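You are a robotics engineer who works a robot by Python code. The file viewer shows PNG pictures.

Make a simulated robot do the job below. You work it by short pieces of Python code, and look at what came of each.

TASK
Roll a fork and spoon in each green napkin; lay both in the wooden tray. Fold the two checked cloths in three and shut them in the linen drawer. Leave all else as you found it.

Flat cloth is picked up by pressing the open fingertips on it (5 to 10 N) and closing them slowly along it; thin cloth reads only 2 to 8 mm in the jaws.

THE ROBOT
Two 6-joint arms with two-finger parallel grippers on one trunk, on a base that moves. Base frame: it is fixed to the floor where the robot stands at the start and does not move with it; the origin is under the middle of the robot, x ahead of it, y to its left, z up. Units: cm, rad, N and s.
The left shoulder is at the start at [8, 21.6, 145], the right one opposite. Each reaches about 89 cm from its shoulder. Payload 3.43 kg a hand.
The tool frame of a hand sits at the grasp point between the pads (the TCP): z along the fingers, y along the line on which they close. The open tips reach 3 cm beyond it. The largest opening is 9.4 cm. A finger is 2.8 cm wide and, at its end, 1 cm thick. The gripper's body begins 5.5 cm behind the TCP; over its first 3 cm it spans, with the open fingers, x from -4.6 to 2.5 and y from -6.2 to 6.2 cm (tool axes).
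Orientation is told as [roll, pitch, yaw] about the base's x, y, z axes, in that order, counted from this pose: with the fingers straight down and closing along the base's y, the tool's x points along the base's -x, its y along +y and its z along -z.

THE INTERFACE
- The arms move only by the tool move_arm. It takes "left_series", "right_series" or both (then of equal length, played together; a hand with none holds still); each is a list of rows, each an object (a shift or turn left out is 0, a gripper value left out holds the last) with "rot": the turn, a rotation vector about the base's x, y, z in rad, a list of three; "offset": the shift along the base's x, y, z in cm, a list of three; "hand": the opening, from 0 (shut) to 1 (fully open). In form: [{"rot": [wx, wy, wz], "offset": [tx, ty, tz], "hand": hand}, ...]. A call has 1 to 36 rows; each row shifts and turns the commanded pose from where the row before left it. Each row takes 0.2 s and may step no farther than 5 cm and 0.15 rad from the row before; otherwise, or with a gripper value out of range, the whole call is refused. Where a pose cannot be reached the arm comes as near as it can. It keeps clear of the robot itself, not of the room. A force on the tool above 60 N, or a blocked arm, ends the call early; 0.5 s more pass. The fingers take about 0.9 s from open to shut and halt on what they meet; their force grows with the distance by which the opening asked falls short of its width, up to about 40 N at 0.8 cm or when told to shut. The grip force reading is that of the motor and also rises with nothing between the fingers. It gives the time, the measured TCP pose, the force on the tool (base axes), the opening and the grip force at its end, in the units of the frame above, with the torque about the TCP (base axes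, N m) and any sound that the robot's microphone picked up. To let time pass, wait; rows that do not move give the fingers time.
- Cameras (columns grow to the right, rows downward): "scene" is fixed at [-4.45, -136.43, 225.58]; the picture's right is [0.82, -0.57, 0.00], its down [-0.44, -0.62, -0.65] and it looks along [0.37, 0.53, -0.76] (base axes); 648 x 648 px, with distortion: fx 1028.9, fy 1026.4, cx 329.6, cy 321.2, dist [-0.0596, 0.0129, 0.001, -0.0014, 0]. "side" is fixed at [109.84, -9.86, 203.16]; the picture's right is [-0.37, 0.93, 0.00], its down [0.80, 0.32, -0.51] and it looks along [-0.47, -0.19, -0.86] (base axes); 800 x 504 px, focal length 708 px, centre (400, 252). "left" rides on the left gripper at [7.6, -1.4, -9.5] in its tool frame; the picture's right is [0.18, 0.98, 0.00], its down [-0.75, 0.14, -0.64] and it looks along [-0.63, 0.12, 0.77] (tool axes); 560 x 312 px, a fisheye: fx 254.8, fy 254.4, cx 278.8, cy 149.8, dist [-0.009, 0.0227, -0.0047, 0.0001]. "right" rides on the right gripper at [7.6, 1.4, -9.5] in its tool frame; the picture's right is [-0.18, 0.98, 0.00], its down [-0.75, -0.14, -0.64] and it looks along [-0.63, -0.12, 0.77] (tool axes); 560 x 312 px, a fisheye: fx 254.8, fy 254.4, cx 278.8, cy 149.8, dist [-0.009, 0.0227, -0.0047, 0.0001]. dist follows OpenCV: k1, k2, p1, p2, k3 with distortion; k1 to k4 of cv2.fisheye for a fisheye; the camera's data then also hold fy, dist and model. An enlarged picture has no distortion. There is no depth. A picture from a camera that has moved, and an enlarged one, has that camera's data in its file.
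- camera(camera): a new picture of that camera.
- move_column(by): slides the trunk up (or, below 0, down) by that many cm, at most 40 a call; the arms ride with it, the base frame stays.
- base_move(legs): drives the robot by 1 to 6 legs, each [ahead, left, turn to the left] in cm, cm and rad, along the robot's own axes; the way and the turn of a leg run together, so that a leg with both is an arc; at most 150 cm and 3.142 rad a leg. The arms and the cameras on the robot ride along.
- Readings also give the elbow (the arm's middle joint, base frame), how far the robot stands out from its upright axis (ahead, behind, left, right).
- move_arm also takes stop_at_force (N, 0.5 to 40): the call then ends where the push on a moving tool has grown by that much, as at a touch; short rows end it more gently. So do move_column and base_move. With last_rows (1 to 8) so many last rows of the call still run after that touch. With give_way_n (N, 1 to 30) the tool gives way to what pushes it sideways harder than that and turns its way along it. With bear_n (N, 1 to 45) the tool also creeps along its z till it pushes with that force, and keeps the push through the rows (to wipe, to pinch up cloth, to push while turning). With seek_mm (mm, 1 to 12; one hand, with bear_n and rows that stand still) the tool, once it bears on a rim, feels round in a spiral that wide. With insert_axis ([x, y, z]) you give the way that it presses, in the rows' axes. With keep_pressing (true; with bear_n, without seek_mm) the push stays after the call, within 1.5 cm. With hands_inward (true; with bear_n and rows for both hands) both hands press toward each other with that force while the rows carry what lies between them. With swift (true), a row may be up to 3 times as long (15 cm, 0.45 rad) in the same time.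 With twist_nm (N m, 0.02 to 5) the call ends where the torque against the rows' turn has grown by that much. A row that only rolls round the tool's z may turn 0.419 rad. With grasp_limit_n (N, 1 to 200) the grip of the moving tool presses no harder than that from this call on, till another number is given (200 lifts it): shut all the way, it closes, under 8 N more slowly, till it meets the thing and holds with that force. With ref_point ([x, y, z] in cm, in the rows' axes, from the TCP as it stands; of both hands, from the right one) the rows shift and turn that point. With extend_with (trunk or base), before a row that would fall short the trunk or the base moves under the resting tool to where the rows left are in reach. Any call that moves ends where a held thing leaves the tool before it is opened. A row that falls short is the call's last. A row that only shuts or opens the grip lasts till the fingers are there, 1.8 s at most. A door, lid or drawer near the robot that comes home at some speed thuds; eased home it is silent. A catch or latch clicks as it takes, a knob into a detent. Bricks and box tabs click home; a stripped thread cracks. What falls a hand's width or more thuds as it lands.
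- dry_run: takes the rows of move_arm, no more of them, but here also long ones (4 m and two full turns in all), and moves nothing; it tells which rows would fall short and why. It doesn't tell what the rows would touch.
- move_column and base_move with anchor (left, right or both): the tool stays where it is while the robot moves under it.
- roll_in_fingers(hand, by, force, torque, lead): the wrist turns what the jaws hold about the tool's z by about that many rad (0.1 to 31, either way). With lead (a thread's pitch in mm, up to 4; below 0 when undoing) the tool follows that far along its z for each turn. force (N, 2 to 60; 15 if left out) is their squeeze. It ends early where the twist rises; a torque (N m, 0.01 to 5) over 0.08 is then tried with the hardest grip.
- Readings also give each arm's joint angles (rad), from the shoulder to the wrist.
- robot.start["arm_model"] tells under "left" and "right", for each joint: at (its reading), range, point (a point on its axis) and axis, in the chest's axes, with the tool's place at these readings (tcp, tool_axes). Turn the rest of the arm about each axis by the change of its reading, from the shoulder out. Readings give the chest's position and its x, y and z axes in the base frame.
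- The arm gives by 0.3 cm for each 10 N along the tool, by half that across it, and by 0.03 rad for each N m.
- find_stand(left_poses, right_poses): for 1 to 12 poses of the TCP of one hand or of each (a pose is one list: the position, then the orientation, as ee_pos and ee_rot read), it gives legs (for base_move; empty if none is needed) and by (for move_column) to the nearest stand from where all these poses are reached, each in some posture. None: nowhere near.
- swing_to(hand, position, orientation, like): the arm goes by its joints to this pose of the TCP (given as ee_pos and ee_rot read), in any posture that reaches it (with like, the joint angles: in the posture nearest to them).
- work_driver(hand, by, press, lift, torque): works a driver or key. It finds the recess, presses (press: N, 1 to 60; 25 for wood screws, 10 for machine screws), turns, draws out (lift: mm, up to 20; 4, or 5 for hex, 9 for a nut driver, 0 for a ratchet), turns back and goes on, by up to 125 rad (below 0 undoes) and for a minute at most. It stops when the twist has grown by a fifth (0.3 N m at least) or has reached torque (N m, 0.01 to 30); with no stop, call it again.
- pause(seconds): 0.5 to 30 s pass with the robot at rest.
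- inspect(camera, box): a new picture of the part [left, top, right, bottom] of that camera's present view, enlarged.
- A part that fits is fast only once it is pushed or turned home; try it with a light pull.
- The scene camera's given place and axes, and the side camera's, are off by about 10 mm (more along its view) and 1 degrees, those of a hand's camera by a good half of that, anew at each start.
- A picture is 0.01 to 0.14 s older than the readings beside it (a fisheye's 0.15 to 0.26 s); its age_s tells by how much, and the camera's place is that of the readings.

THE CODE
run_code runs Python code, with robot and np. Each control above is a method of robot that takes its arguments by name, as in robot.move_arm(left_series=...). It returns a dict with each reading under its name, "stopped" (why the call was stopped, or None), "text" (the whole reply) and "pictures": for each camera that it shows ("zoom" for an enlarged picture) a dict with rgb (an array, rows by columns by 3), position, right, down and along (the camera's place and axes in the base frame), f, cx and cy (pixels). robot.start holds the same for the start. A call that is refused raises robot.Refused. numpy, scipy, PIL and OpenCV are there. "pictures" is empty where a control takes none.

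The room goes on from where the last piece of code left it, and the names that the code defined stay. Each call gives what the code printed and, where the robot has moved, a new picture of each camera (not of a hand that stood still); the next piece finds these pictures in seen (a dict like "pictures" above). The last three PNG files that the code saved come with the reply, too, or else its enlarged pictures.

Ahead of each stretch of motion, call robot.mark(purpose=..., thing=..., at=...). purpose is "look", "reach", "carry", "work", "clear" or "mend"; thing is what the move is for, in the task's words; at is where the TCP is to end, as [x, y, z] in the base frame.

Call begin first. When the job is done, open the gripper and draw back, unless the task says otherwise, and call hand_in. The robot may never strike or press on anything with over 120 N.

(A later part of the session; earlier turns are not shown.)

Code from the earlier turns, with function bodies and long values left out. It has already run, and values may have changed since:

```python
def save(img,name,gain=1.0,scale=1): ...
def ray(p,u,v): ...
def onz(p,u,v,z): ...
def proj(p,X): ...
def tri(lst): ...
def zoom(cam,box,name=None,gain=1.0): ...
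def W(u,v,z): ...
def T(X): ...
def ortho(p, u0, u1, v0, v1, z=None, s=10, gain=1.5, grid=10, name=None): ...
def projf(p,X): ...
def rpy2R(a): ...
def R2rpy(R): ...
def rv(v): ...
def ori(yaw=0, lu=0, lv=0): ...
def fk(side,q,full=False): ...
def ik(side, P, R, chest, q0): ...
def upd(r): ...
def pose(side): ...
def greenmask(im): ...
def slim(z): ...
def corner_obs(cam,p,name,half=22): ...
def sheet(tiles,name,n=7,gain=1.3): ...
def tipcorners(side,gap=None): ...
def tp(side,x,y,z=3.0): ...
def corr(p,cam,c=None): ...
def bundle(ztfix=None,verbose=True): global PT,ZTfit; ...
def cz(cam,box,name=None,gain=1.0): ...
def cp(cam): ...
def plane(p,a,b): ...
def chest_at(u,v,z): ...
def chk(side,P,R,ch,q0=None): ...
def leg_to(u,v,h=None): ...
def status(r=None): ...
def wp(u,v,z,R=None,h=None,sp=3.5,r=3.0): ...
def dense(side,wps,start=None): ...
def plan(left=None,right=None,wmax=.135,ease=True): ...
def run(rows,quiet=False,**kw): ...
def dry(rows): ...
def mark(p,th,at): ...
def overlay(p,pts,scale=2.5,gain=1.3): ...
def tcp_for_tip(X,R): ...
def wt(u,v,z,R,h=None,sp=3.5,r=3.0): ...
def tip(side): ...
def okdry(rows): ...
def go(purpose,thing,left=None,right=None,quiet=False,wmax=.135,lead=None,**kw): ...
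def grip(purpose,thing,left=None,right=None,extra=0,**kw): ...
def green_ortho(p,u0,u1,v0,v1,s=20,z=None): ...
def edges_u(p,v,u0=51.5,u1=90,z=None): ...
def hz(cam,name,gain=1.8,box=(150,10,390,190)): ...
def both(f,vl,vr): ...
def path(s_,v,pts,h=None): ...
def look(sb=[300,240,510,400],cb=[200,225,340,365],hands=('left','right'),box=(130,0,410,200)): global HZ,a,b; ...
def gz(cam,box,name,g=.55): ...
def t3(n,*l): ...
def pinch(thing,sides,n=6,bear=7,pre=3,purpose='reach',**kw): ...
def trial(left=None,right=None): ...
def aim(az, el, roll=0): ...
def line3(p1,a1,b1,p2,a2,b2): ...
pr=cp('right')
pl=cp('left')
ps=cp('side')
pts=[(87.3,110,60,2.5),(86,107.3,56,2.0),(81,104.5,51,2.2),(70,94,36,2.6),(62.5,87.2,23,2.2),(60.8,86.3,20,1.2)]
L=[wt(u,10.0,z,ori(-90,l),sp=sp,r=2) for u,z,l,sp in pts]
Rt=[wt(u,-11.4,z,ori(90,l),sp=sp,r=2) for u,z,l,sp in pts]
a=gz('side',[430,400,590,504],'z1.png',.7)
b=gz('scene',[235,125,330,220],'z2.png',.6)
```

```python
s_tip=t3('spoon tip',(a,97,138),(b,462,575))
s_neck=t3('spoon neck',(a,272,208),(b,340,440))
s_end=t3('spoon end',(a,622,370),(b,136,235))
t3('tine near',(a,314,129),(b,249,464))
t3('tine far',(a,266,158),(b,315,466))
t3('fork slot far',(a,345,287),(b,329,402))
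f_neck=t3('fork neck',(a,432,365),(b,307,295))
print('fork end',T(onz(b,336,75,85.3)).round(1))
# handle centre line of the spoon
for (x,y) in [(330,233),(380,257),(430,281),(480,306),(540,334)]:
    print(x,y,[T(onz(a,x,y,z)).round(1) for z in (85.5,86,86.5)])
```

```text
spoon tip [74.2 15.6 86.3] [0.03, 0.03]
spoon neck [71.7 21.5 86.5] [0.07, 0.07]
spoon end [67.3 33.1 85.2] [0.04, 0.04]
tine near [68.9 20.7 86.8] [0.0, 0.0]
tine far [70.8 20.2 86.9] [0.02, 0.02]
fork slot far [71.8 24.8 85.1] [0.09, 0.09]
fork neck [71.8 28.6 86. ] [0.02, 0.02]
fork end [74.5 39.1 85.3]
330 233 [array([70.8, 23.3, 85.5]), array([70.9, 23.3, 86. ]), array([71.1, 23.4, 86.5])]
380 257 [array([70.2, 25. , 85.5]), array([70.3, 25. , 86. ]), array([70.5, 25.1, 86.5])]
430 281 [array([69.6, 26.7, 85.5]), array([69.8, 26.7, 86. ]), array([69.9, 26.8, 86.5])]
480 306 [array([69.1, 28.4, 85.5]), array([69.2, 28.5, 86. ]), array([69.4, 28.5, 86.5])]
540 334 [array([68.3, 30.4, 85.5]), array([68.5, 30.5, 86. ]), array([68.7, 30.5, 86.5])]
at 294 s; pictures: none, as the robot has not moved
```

```python
sc=[(330,427),(300,400),(270,371),(240,343),(210,315),(180,284),(150,252)]
sd=np.array([(272,208),(330,233),(380,257),(430,281),(480,306),(540,334),(622,370)],float)
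d=(s_end-s_tip);d[2]=0;d/=np.linalg.norm(d)
for x,y in sc:
    best=None
    for z in np.arange(85,87.5,.02):
        X=onz(b,x,y,z); q=projf(a,X[None])[0]; e=abs(q[1]-np.interp(q[0],sd[:,0],sd[:,1]))
        if best is None or e<best[0]: best=(e,T(X))
    print(x,y,best[1].round(2),'s',round((best[1]-s_tip)@d,1),round(best[0],2))
print(np.degrees(np.arctan2(d[0],d[1])))
```

```text
330 427 [71.5  22.19 86.46] s 7.1 0.05
300 400 [70.85 23.71 86.26] s 8.8 0.25
270 371 [70.22 25.38 86.02] s 10.6 0.02
240 343 [69.57 27.05 85.76] s 12.4 0.21
210 315 [68.92 28.77 85.46] s 14.2 0.07
180 284 [68.27 30.48 85.3 ] s 16.0 0.14
150 252 [67.6  32.17 85.22] s 17.9 0.2
-21.589692616162043
at 294 s; pictures: none, as the robot has not moved
```

```python
r=grip('clear','green napkin',left=.17,right=.17,quiet=True)
G=s_tip+d*14.6; nrm=np.array([d[1],-d[0],0]); G=G-nrm*.15
print(G)
L=[wt(60.2,10,85.95,ori(-90,17),sp=1.2,r=.5),wt(57.2,10,85.8,ori(-90,8),sp=1.4,r=.8),wt(56.6,10.3,89,ori(-90,5),sp=2,r=1.5),wt(62,19,92,ori(-80,2),h=.22,sp=3.5),wt(G[0],G[1],88.3,ori(-68.4),h=.22,sp=3)]
Rt=[wt(60.2,-11.4,85.95,ori(90,17),sp=1.2,r=.5),wt(57.2,-11.4,85.8,ori(90,8),sp=1.4,r=.8),wt(56.6,-11.7,89,ori(90,5),sp=2,r=1.5),wt(58,-15,91,ori(90,2),h=.3),wt(59.5,-17,91,ori(90),h=.34)]
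print(trial(L,Rt))
r=go('reach','spoon',left=L,right=Rt,lead='left')
look(sb=[280,260,580,504],cb=[200,130,400,345],hands=('left',))
```

```text
[68.6925774  29.09303288 86.26028016]
(12, 'every row is in reach')
left uvz [68.71 29.1  91.35] dir [ 0. -0. -1.] y [0.93 0.37 0.  ] F [-0.1 -0.2  0. ] gap 2.07 gF 0.0 q [  14.   -1.  104.    0. -102.  -82.]
right uvz [ 59.52 -17.    94.06] dir [ 0. -0. -1.] y [-1.  0. -0.] F [2.6 1.  1.7] gap 3.15 gF 0.1 q [ -13.  -16.  122.   -0. -106.  -77.]
t 297.7 chest [ 26.8  -0.9 145. ] hd -0.418
  | left joints allow a turn about the tool's z of: [1.571, -4.363]
  | right joints allow a turn about the tool's z of: [4.363, -1.571]
at 298 s; pictures: scene, right, left, side, z3.png, z1.png, z2.png
```

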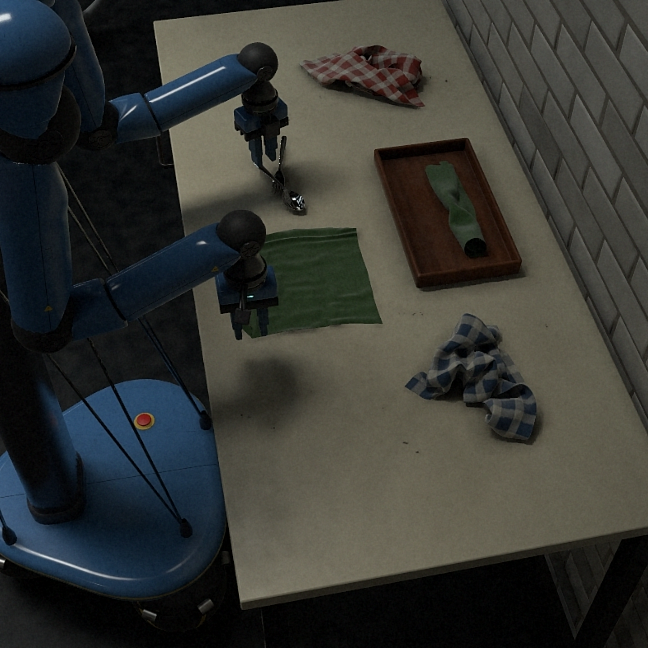

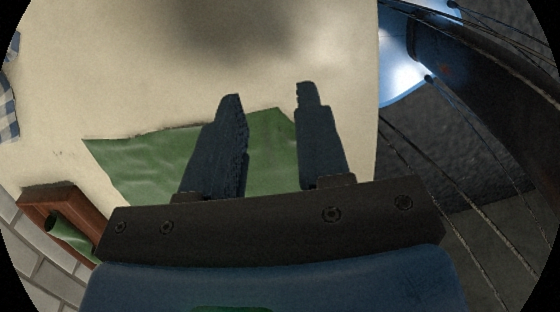

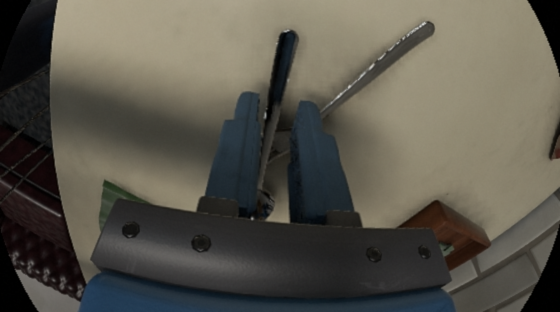

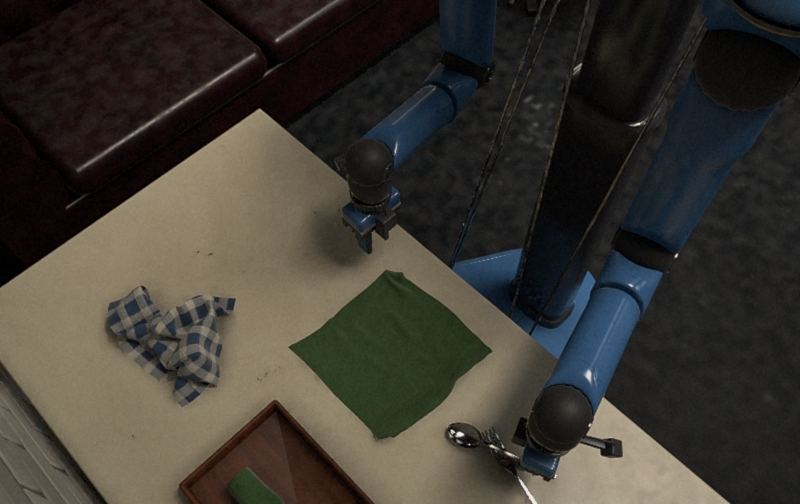

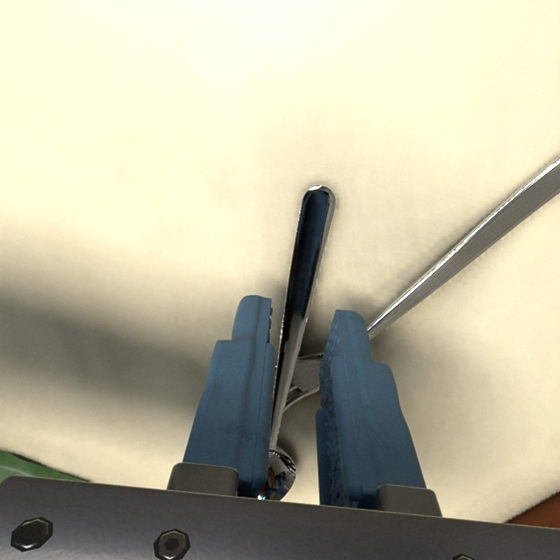

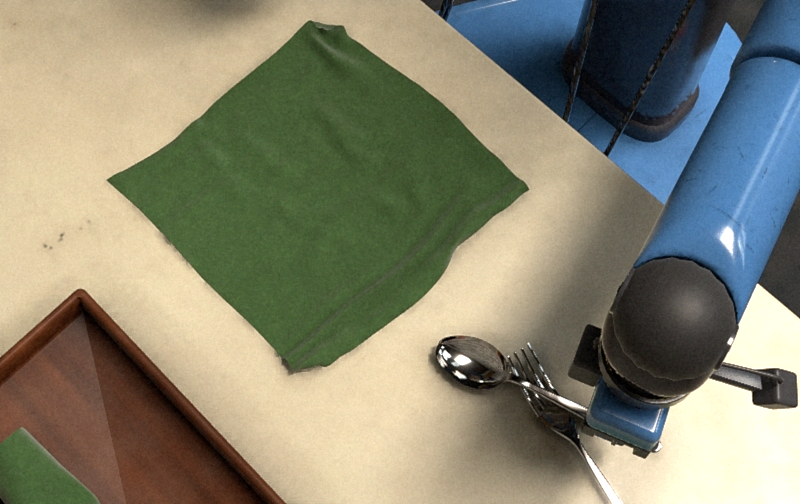

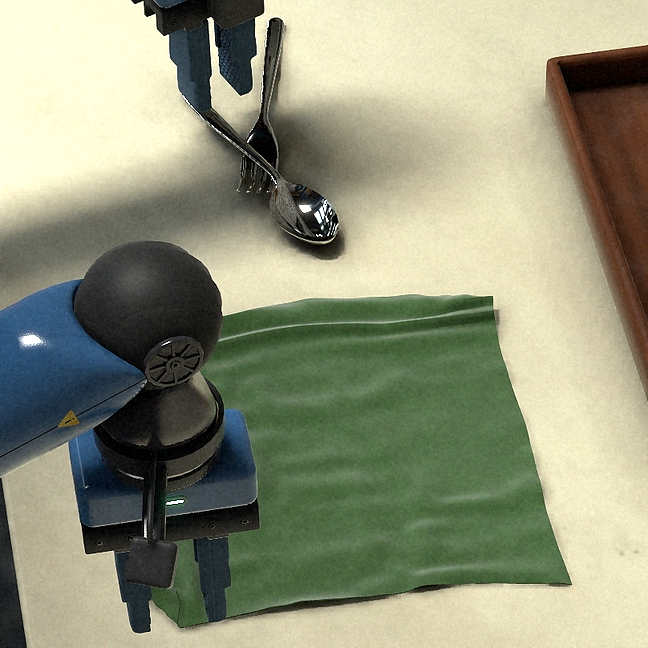

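```python
h=HZ['left']
for x,y,z in [(319,186,85.2),(312,230,85.25),(302,285,85.45),(291,345,85.85),(380,322,85.95),(450,257,85.6)]:
    X=T(onz(h,x,y,z)); print(X.round(2),'lat from TCP',round((X-tip('left'))@nrm,2),'along',round((X-tip('left'))@d,2))
im=ortho(a,52,92,-20,20,z=85.15,s=18,gain=1.0,grid=5,name='o.png')
for v in(-11,-8,-4,0,4,7,10): print(v,np.round(edges_u(a,v),1))
```

```text
[67.16 33.02 85.2 ] lat from TCP -0.0 along 4.22
[67.78 31.64 85.25] lat from TCP 0.06 along 2.71
[68.59 29.65 85.45] lat from TCP 0.08 along 0.56
[69.59 27.16 85.85] lat from TCP 0.1 along -2.12
[72.11 30.18 85.95] lat from TCP 3.56 along -0.24
[72.73 33.7  85.6 ] lat from TCP 5.43 along 2.8
-11 [58.4 83. ]
-8 [58.4 83. ]
-4 [58.  83.1]
0 [57.6 83.2]
4 [57.8 83. ]
7 [58.  83.2]
10 [58.2 81.1]
at 298 s; pictures: o.png
```

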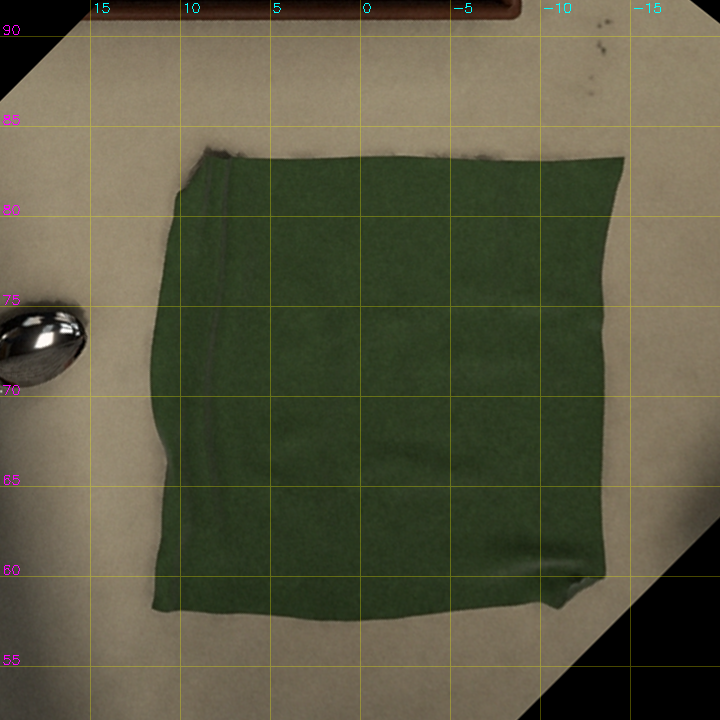

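```python
t0=tip('left')
r=go('reach','spoon',left=[wt(t0[0]+.03,t0[1],85.08,ori(-68.4),sp=1.3)],quiet=True)
r=grip('reach','spoon',left=0,extra=1,grasp_limit_n=30)
look(sb=[430,380,620,504],cb=[235,125,330,220],hands=('left',))
```

```text
left uvz [68.74 29.07 88.04] dir [ 0. -0. -1.] y [ 0.93  0.37 -0.  ] F [0.8 0.2 0.1] gap 1.06 gF 29.5 q [ 14.  -1.  98.   0. -96. -82.]
right uvz [ 59.52 -17.    94.03] dir [ 0. -0. -1.] y [-1.  0. -0.] F [2.2 1.1 0.8] gap 3.15 gF 0.0 q [ -13.  -16.  122.   -0. -106.  -77.]
t 300.1 chest [ 26.8  -0.9 145. ] hd -0.418
  | left_mean force: [0.9, -0.19, -0.29]
  | right_mean force: [2.51, 0.15, 0.83]
  | left joints allow a turn about the tool's z of: [1.571, -4.363]
at 300 s; pictures: scene, left, side, z3.png, z1.png, z2.png
```

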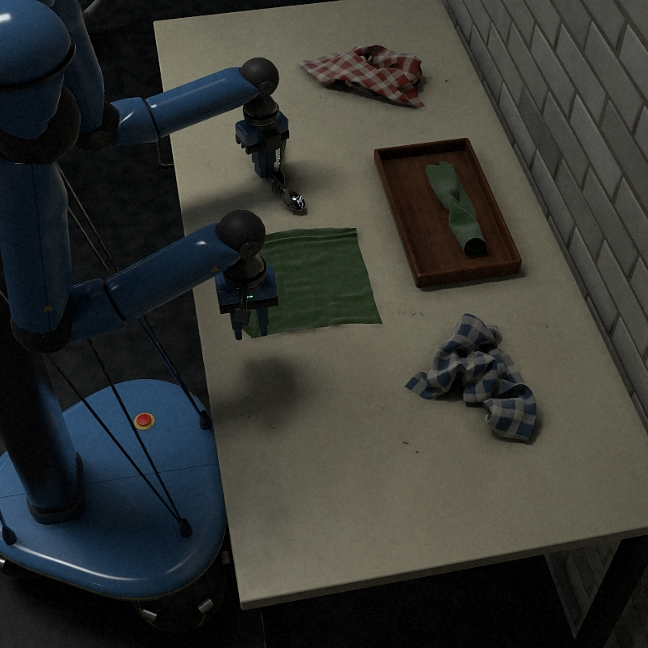

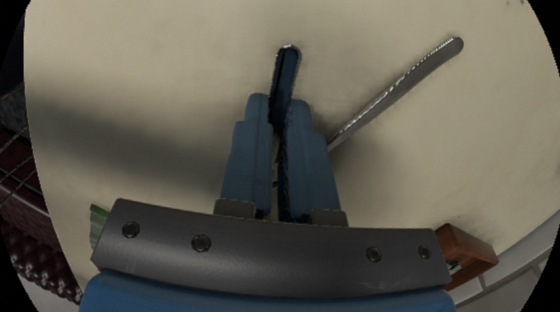

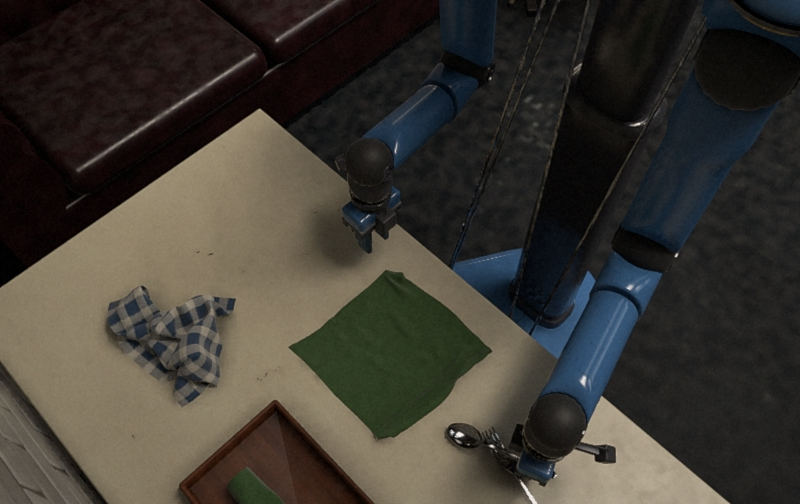

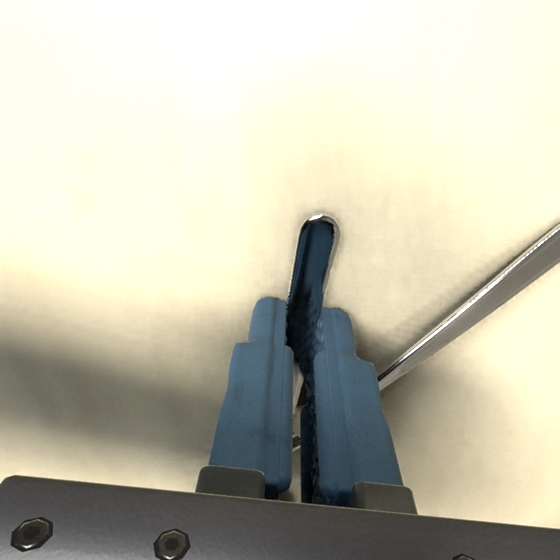

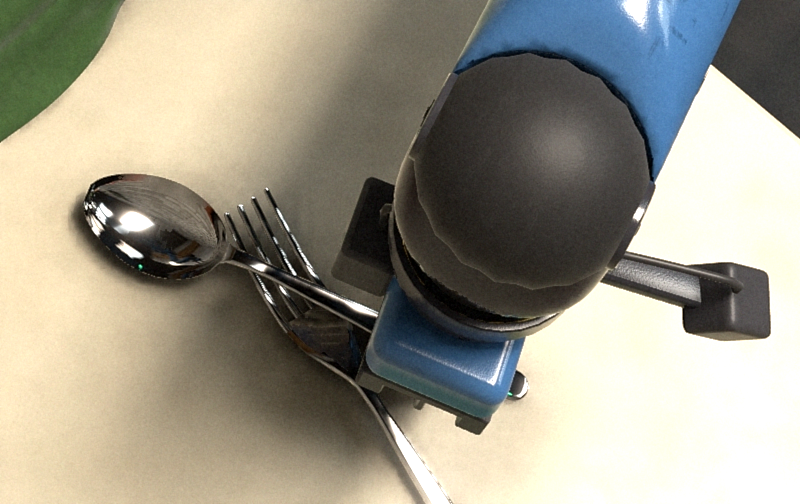

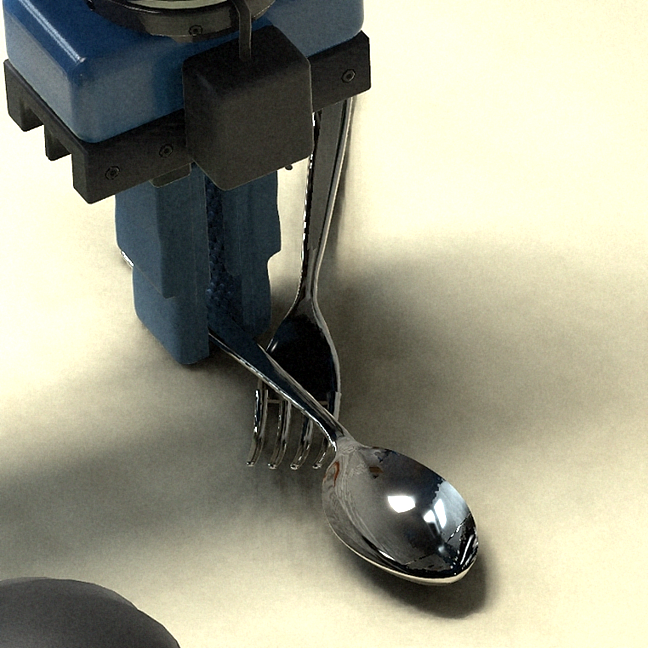

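```python
t0=tip('left')
L=[wt(t0[0],t0[1],90,ori(-68.4),sp=1.6,r=1.5),wt(68,12,90.3,ori(-86),sp=3),wt(67.8,4.6,87.6,ori(-90),sp=2)]
r=go('carry','spoon',left=L)
look(sb=[300,260,510,420],cb=[215,215,345,345],hands=('left',))
```

```text
left uvz [67.78  4.55 90.58] dir [ 0.  0. -1.] y [ 1.   -0.01  0.  ] F [1.8 0.7 0.2] gap 1.06 gF 29.9 q [ -26.    2.   99.   -0. -101.  -64.]
right uvz [ 59.52 -17.01  94.03] dir [ 0. -0. -1.] y [-1.  0. -0.] F [2.2 1.1 0.9] gap 3.15 gF 0.0 q [ -13.  -16.  122.   -0. -106.  -77.]
t 303.3 chest [ 26.8  -0.9 145. ] hd -0.418
  | left joints allow a turn about the tool's z of: [1.745, -4.014]
at 303 s; pictures: scene, left, side, z3.png, z1.png, z2.png
```

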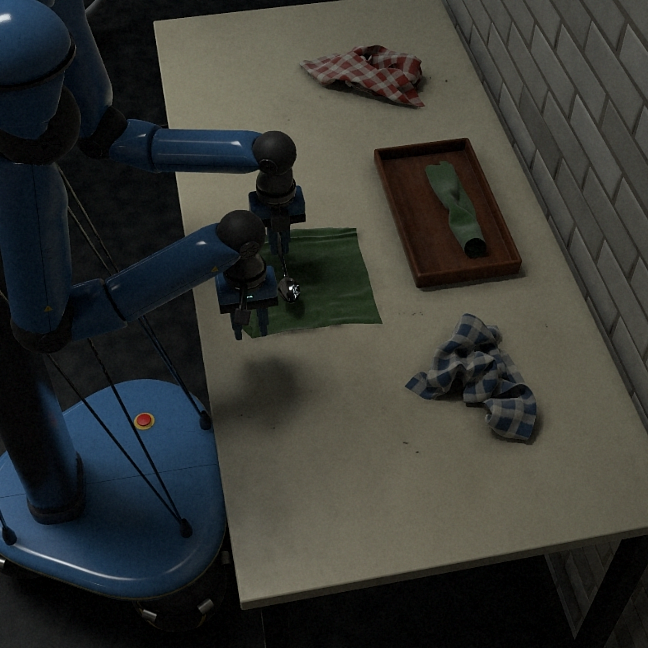

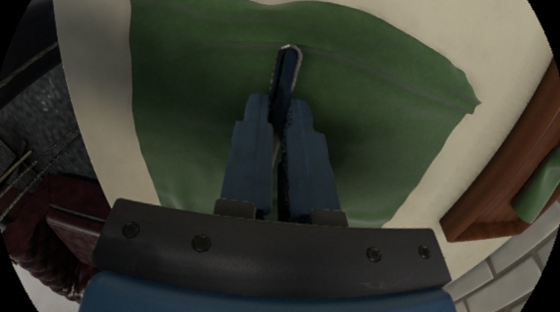

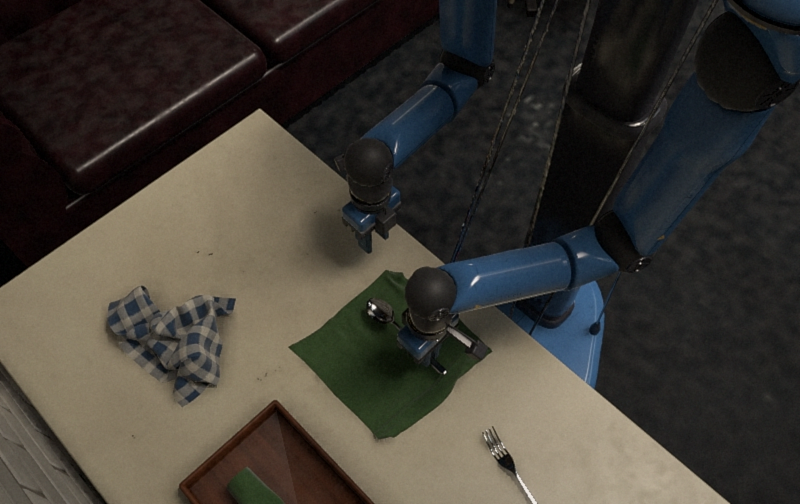

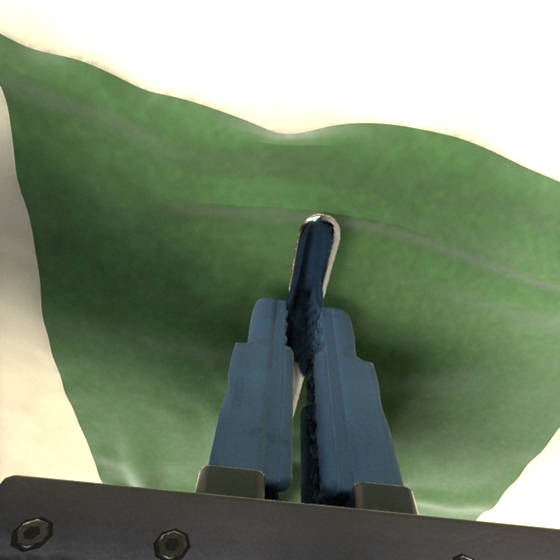

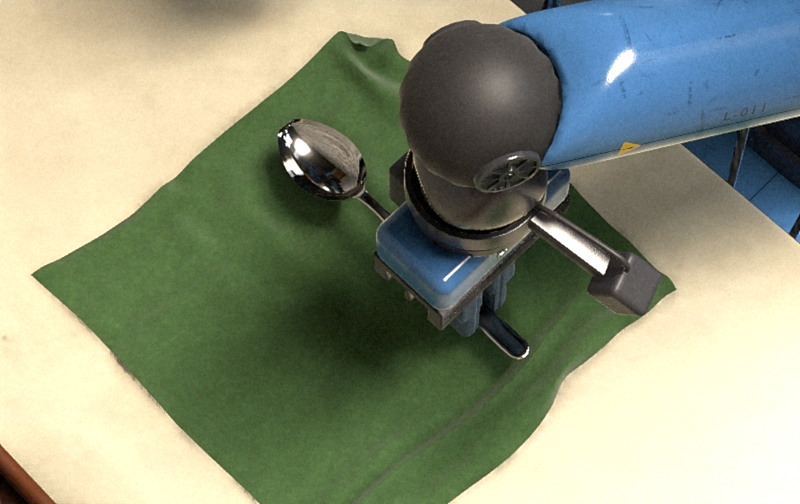

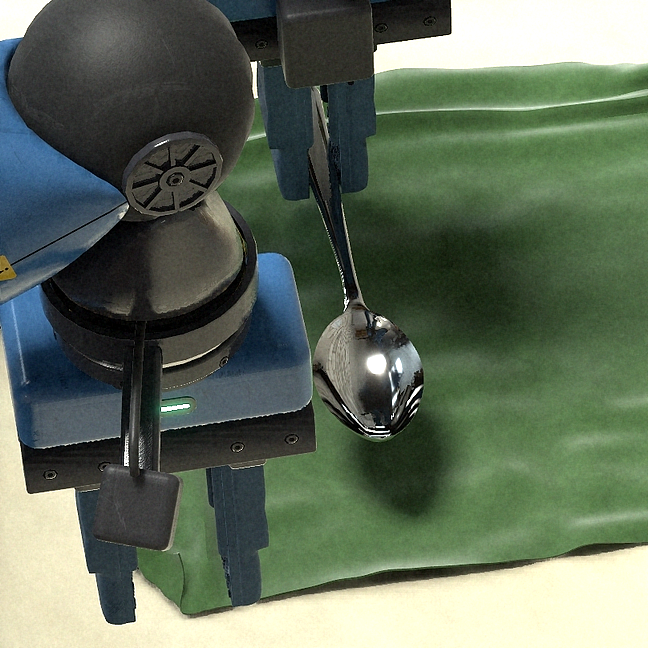

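```python
t3('spoon tip',(a,284,125),(b,380,436))
a=gz('side',[430,400,590,504],'z1.png',.7)
b=gz('scene',[235,125,330,220],'z2.png',.6)
```

```text
spoon tip [67.7 -9.9 88.8] [0.1, 0.1]
at 303 s; pictures: z1.png, z2.png
```

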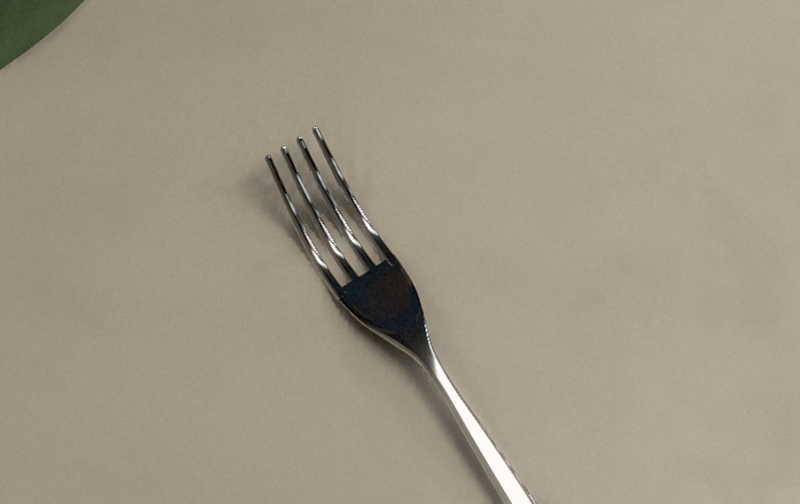

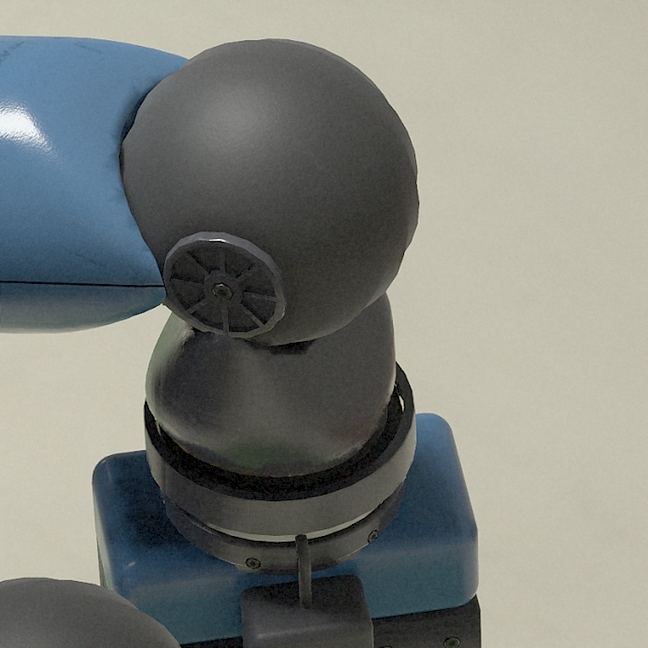

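```python
r=go('carry','spoon',left=[wt(67.8,4.6,85.3,ori(-90),sp=1.0)],quiet=True)
r=grip('clear','spoon',left=.24,quiet=True)
L=[wt(67.8,4.6,89.5,ori(-90),h=.24,sp=2,r=1.5),wt(70.5,20,90.5,ori(-99),h=.3,sp=3.5),wt(72.32,30.35,88.2,ori(-104),h=.3,sp=3)]
r=go('reach','fork',left=L)
look(sb=[300,260,510,420],cb=[215,215,345,345],hands=('left',))
```

```text
left uvz [72.27 30.32 91.25] dir [-0. -0. -1.] y [ 0.97 -0.25 -0.  ] F [ 1.3  0.5 -0.4] gap 2.85 gF 0.1 q [  15.    5.   96.    0. -102. -119.]
right uvz [ 59.52 -17.01  94.03] dir [ 0. -0. -1.] y [-1.  0. -0.] F [2.2 1.1 0.7] gap 3.15 gF 0.1 q [ -13.  -16.  122.   -0. -106.  -77.]
t 308.0 chest [ 26.8  -0.9 145. ] hd -0.418
  | left joints allow a turn about the tool's z of: [0.873, -5.061]
at 308 s; pictures: scene, left, side, z3.png, z1.png, z2.png
```

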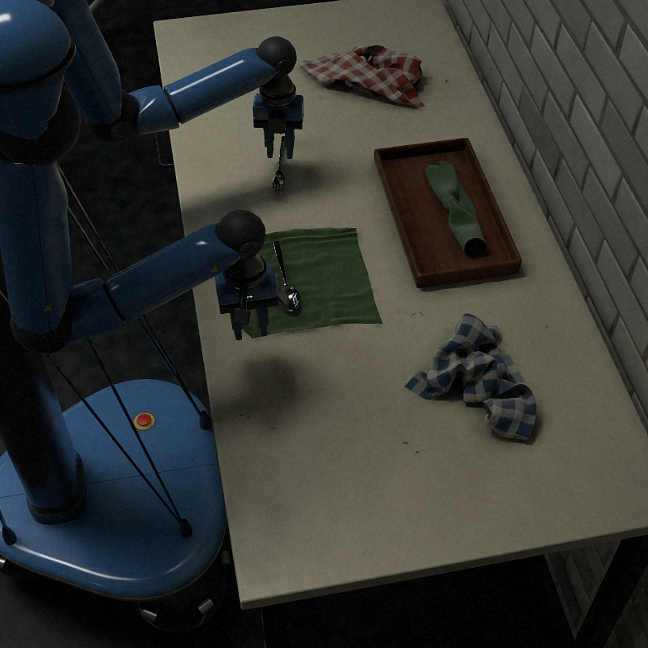

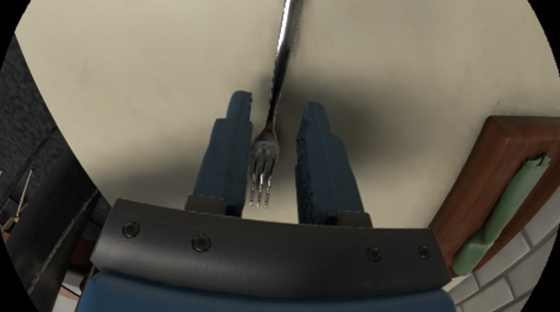

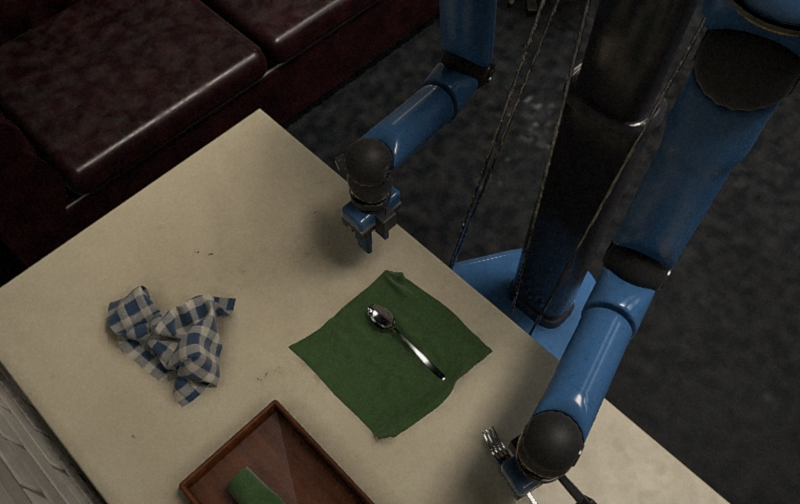

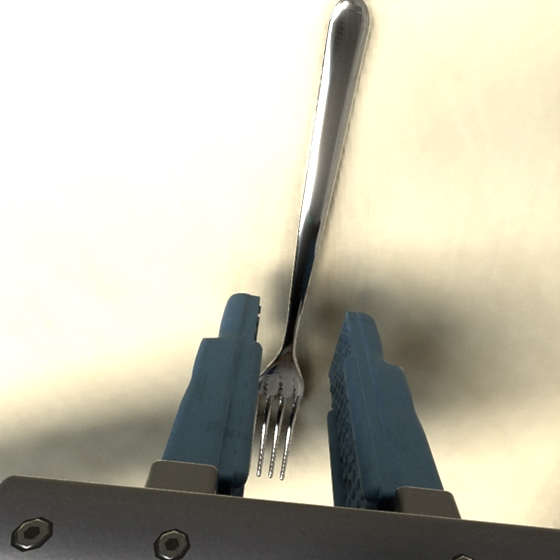

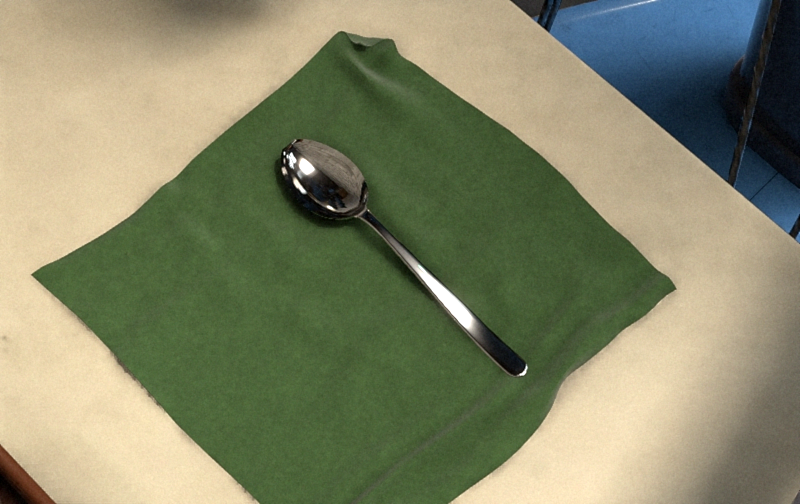

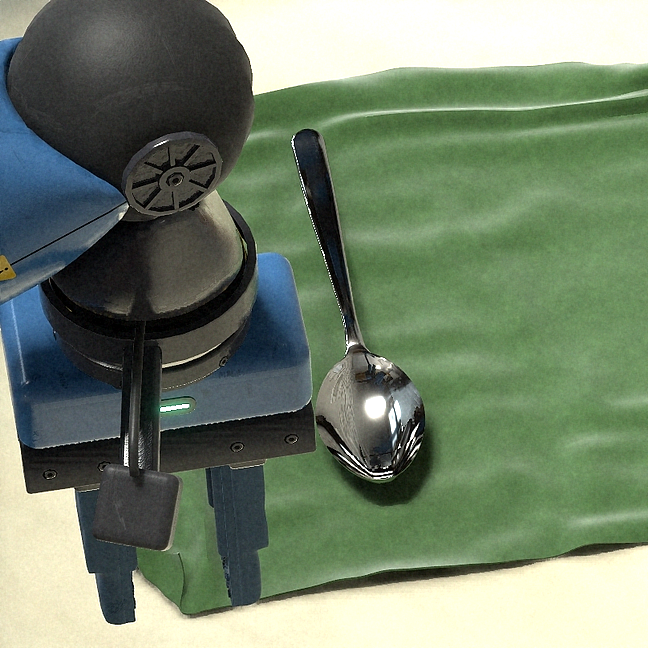

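```python
h=HZ['left']; df=np.array([np.sin(np.radians(14)),np.cos(np.radians(14)),0]); nf=np.array([df[1],-df[0],0])
for x,y,z in [(351,0,85.2),(335,100,85.4),(316,205,85.75),(298,300,86),(288,350,85.9),(265,478,86.85)]:
    X=T(onz(h,x,y,z)); print(X.round(2),'lat',round((X-tip('left'))@nf,2),'along',round((X-tip('left'))@df,2))
S_tip=t3('spoon tip',(a,288,144),(b,380,478))
S_neck=t3('spoon neck',(a,364,213),(b,355,346))
S_end=t3('spoon end',(a,524,374),(b,306,130))
```

```text
[74.31 38.95 85.2 ] lat -0.1 along 8.88
[73.85 36.78 85.4 ] lat -0.02 along 6.66
[73.15 33.91 85.75] lat -0.01 along 3.7
[72.29 30.47 86.  ] lat -0.01 along 0.16
[71.68 28.02 85.9 ] lat -0.01 along -2.36
[69.77 20.23 86.85] lat 0.03 along -10.39
spoon tip [67.7 -9.8 86.4] [0.08, 0.08]
spoon neck [67.8 -3.6 86.6] [0.02, 0.02]
spoon end [67.9  9.  85.2] [0.01, 0.01]
at 308 s; pictures: none, as the robot has not moved
```

```python
t0=tip('left')
r=go('reach','fork',left=[wt(t0[0],t0[1],85.42,ori(-104),h=.2,sp=1.3)],quiet=True)
r=grip('reach','fork',left=0,extra=1,grasp_limit_n=20)
L=[wt(t0[0],t0[1],90,ori(-104),sp=1.8,r=1.5),wt(68.6,7,90.5,ori(-92,0,-3),sp=3.2),wt(67.82,-.6,88.2,ori(-90.5,0,-3.5),sp=2)]
r=go('carry','fork',left=L)
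look(sb=[330,270,480,400],cb=[235,225,335,325],hands=('left',))
```

```text
left uvz [72.25 30.38 88.4 ] dir [ 0.  0. -1.] y [ 0.97 -0.24  0.  ] F [0.3 0.7 0.3] gap 0.67 gF 31.1 q [  15.    5.   92.   -0.  -96. -118.]
right uvz [ 59.51 -17.    94.03] dir [ 0. -0. -1.] y [-1.  0. -0.] F [2.3 1.  0.7] gap 3.15 gF 0.0 q [ -13.  -16.  122.   -0. -106.  -77.]
t 310.6 chest [ 26.8  -0.9 145. ] hd -0.418
  | left_mean force: [0.31, 0.51, -0.01]
  | right_mean force: [2.48, 0.07, 0.71]
  | left joints allow a turn about the tool's z of: [0.873, -5.061]
left uvz [67.8  -0.55 91.2 ] dir [ 0.   -0.06 -1.  ] y [ 1.   -0.01  0.  ] F [ 1.4  0.1 -1.5] gap 0.67 gF 31.2 q [-31.   5.  97.   3. -99. -59.]
right uvz [ 59.52 -17.02  94.02] dir [ 0. -0. -1.] y [-1.  0. -0.] F [ 2.2 -0.   2. ] gap 3.15 gF 0.1 q [ -13.  -16.  122.   -0. -106.  -77.]
t 314.0 chest [ 26.8  -0.9 145. ] hd -0.418
  | left joints allow a turn about the tool's z of: [1.92, -4.014]
at 314 s; pictures: scene, left, side, z3.png, z1.png, z2.png
```

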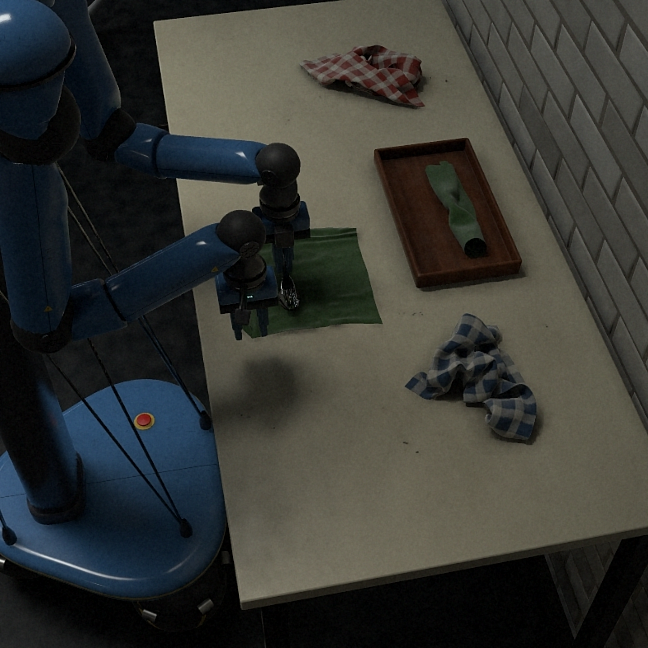

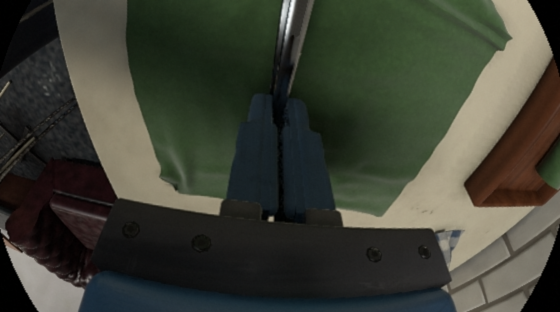

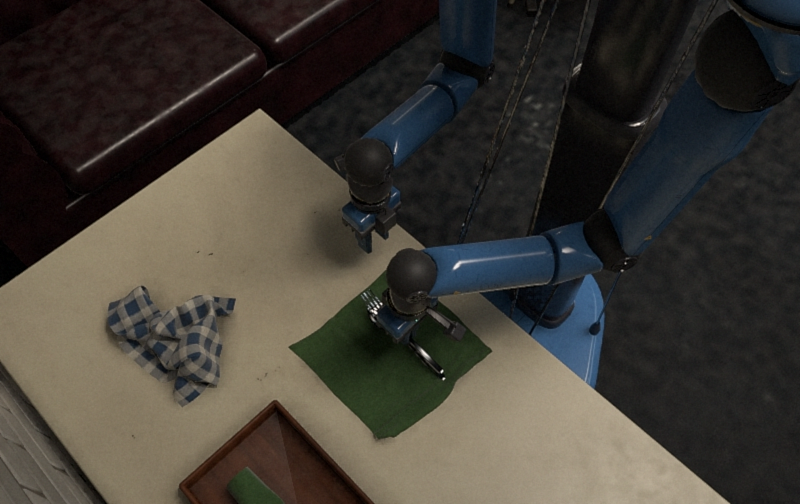

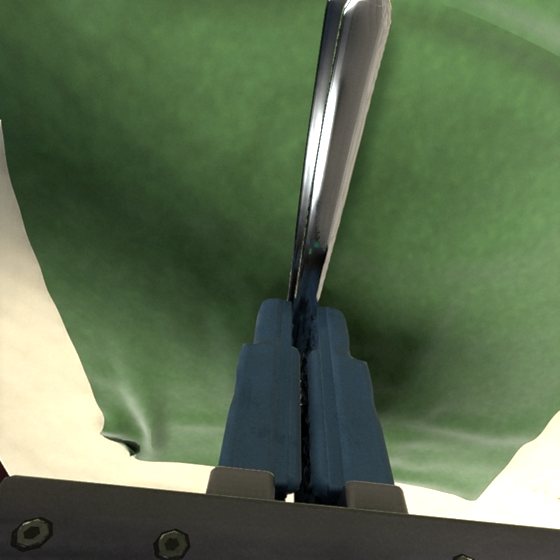

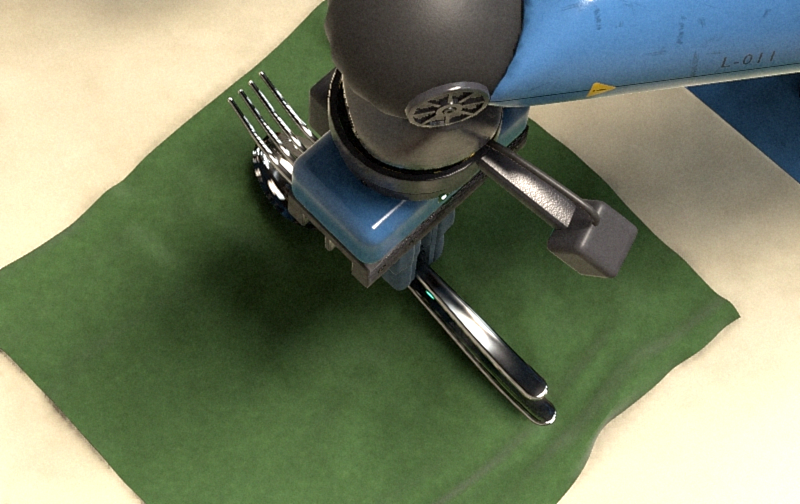

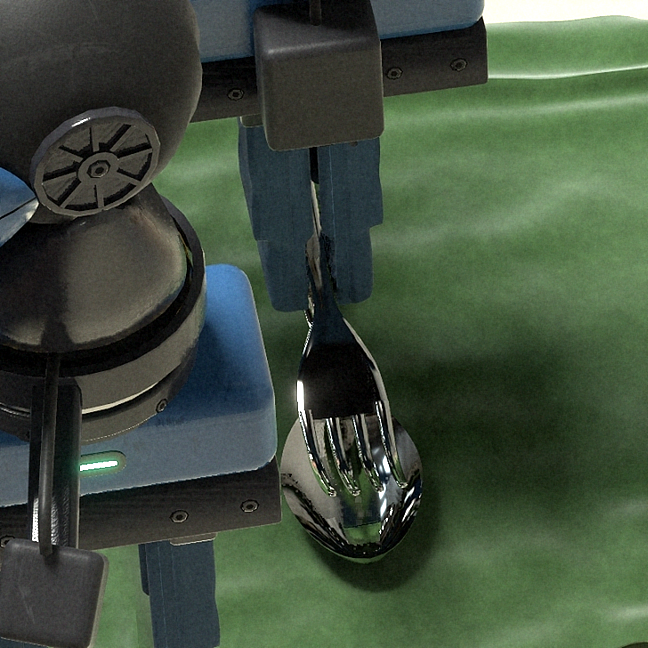

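```python
t3('tine near',(a,262,73),(b,332,494))
t3('tine far',(a,230,100),(b,402,485))
print(T(onz(a,544,395,87.4)).round(2),T(onz(a,552,420,85.25)).round(2))
r=go('carry','fork',left=[wt(67.85,-.6,86.55,ori(-90.5,0,-3.5),sp=.8)])
look(sb=[330,270,480,400],cb=[255,255,325,325],hands=('left',))
```

```text
tine near [ 66.7 -10.8  90.3] [0.02, 0.02]
tine far [ 68.6 -10.8  90.3] [0.05, 0.05]
[67.97  8.43 87.4 ] [67.89  9.   85.25]
left uvz [67.9  -0.37 89.57] dir [ 0.   -0.06 -1.  ] y [ 1.   -0.01  0.  ] F [ 0.  -0.1  1.7] gap 0.67 gF 30.9 q [-31.   4.  94.   3. -96. -59.]
right uvz [ 59.52 -17.    94.03] dir [ 0. -0. -1.] y [-1.  0. -0.] F [ 2.2 -0.   2. ] gap 3.15 gF 0.0 q [ -13.  -16.  122.   -0. -106.  -77.]
t 315.0 chest [ 26.8  -0.9 145. ] hd -0.418
  | left joints allow a turn about the tool's z of: [1.92, -4.014]
at 315 s; pictures: scene, left, side, z3.png, z1.png, z2.png
```

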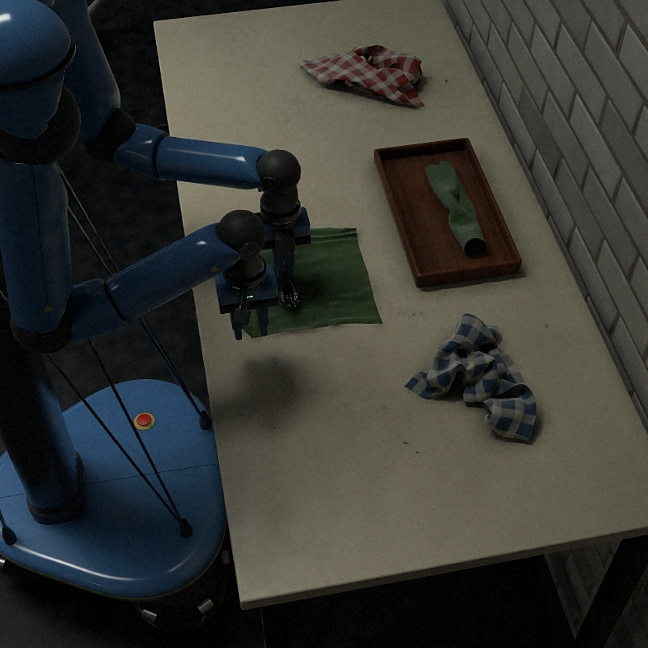

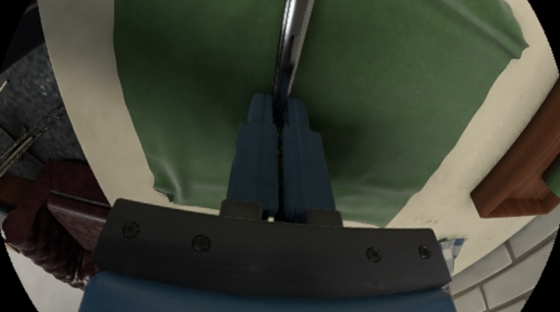

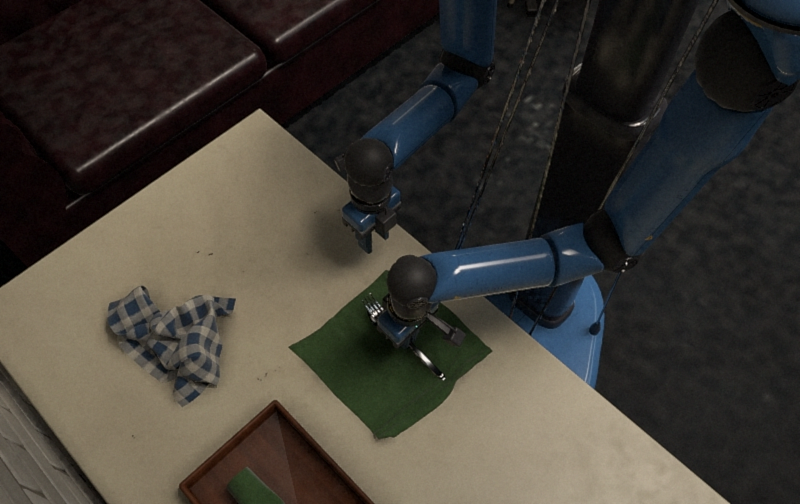

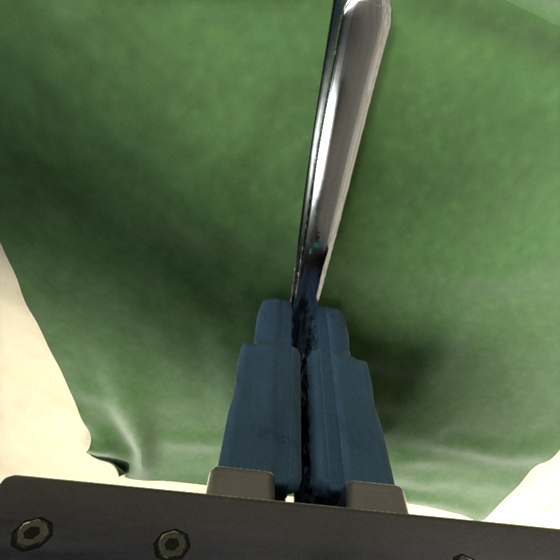

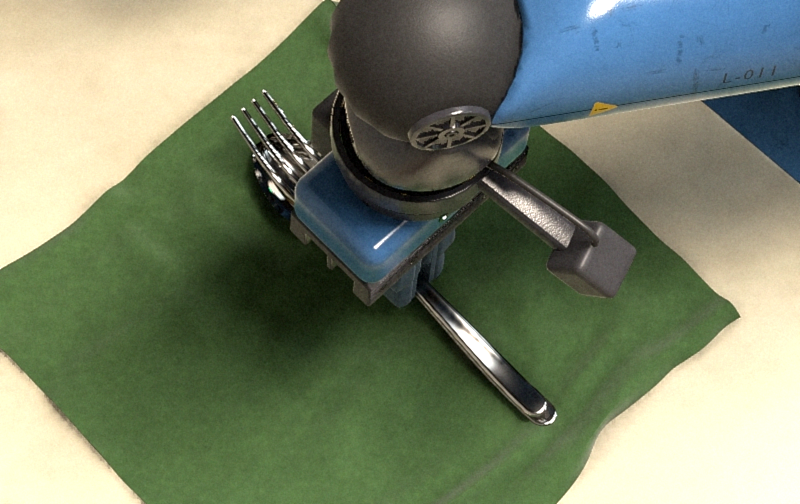

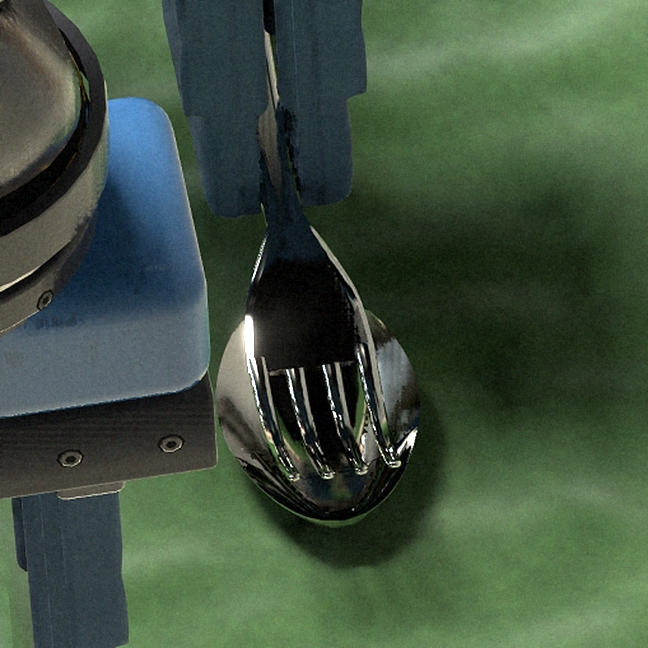

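```python
r=grip('clear','fork',left=.2,quiet=True)
YAW={'left':-90,'right':90}
L=[wt(67.85,-.4,89.3,ori(-90),h=.22,sp=1.6,r=1.2),wt(62,5,89.3,ori(-90),h=.34,sp=3,r=2),wt(60.2,5.9,87.3,ori(-90),h=.34,sp=2,r=1),wt(60.2,5.9,85.45,ori(-90),h=.34,sp=1.3)]
Rt=[wt(59.6,-16.5,90.8,ori(90),h=.34),wt(60.2,-9.6,89.3,ori(90),h=.34,r=2),wt(60.5,-8.1,87.3,ori(90),h=.34,r=1),wt(60.5,-8.1,85.45,ori(90),h=.34,sp=1.3)]
print(trial(L,Rt))
r=go('reach','green napkin',left=L,right=Rt)
look(sb=[330,255,500,400],cb=[215,215,345,345])
```

```text
(8, 'every row is in reach')
left uvz [60.22  5.95 88.45] dir [-0.   -0.01 -1.  ] y [ 1. -0. -0.] F [ 1.9 -0.5  1. ] gap 3.17 gF 0.1 q [-30. -10. 107.   0. -97. -60.]
right uvz [60.45 -8.06 88.42] dir [-0.  0. -1.] y [-1.  0.  0.] F [2.6 0.5 0.8] gap 3.15 gF 0.1 q [-29. -10. 107.   0. -97. -61.]
t 317.6 chest [ 26.8  -0.9 145. ] hd -0.418
  | left joints allow a turn about the tool's z of: [1.92, -4.014]
  | right joints allow a turn about the tool's z of: [4.014, -1.92]
at 318 s; pictures: scene, right, left, side, z3.png, z1.png, z2.png
```

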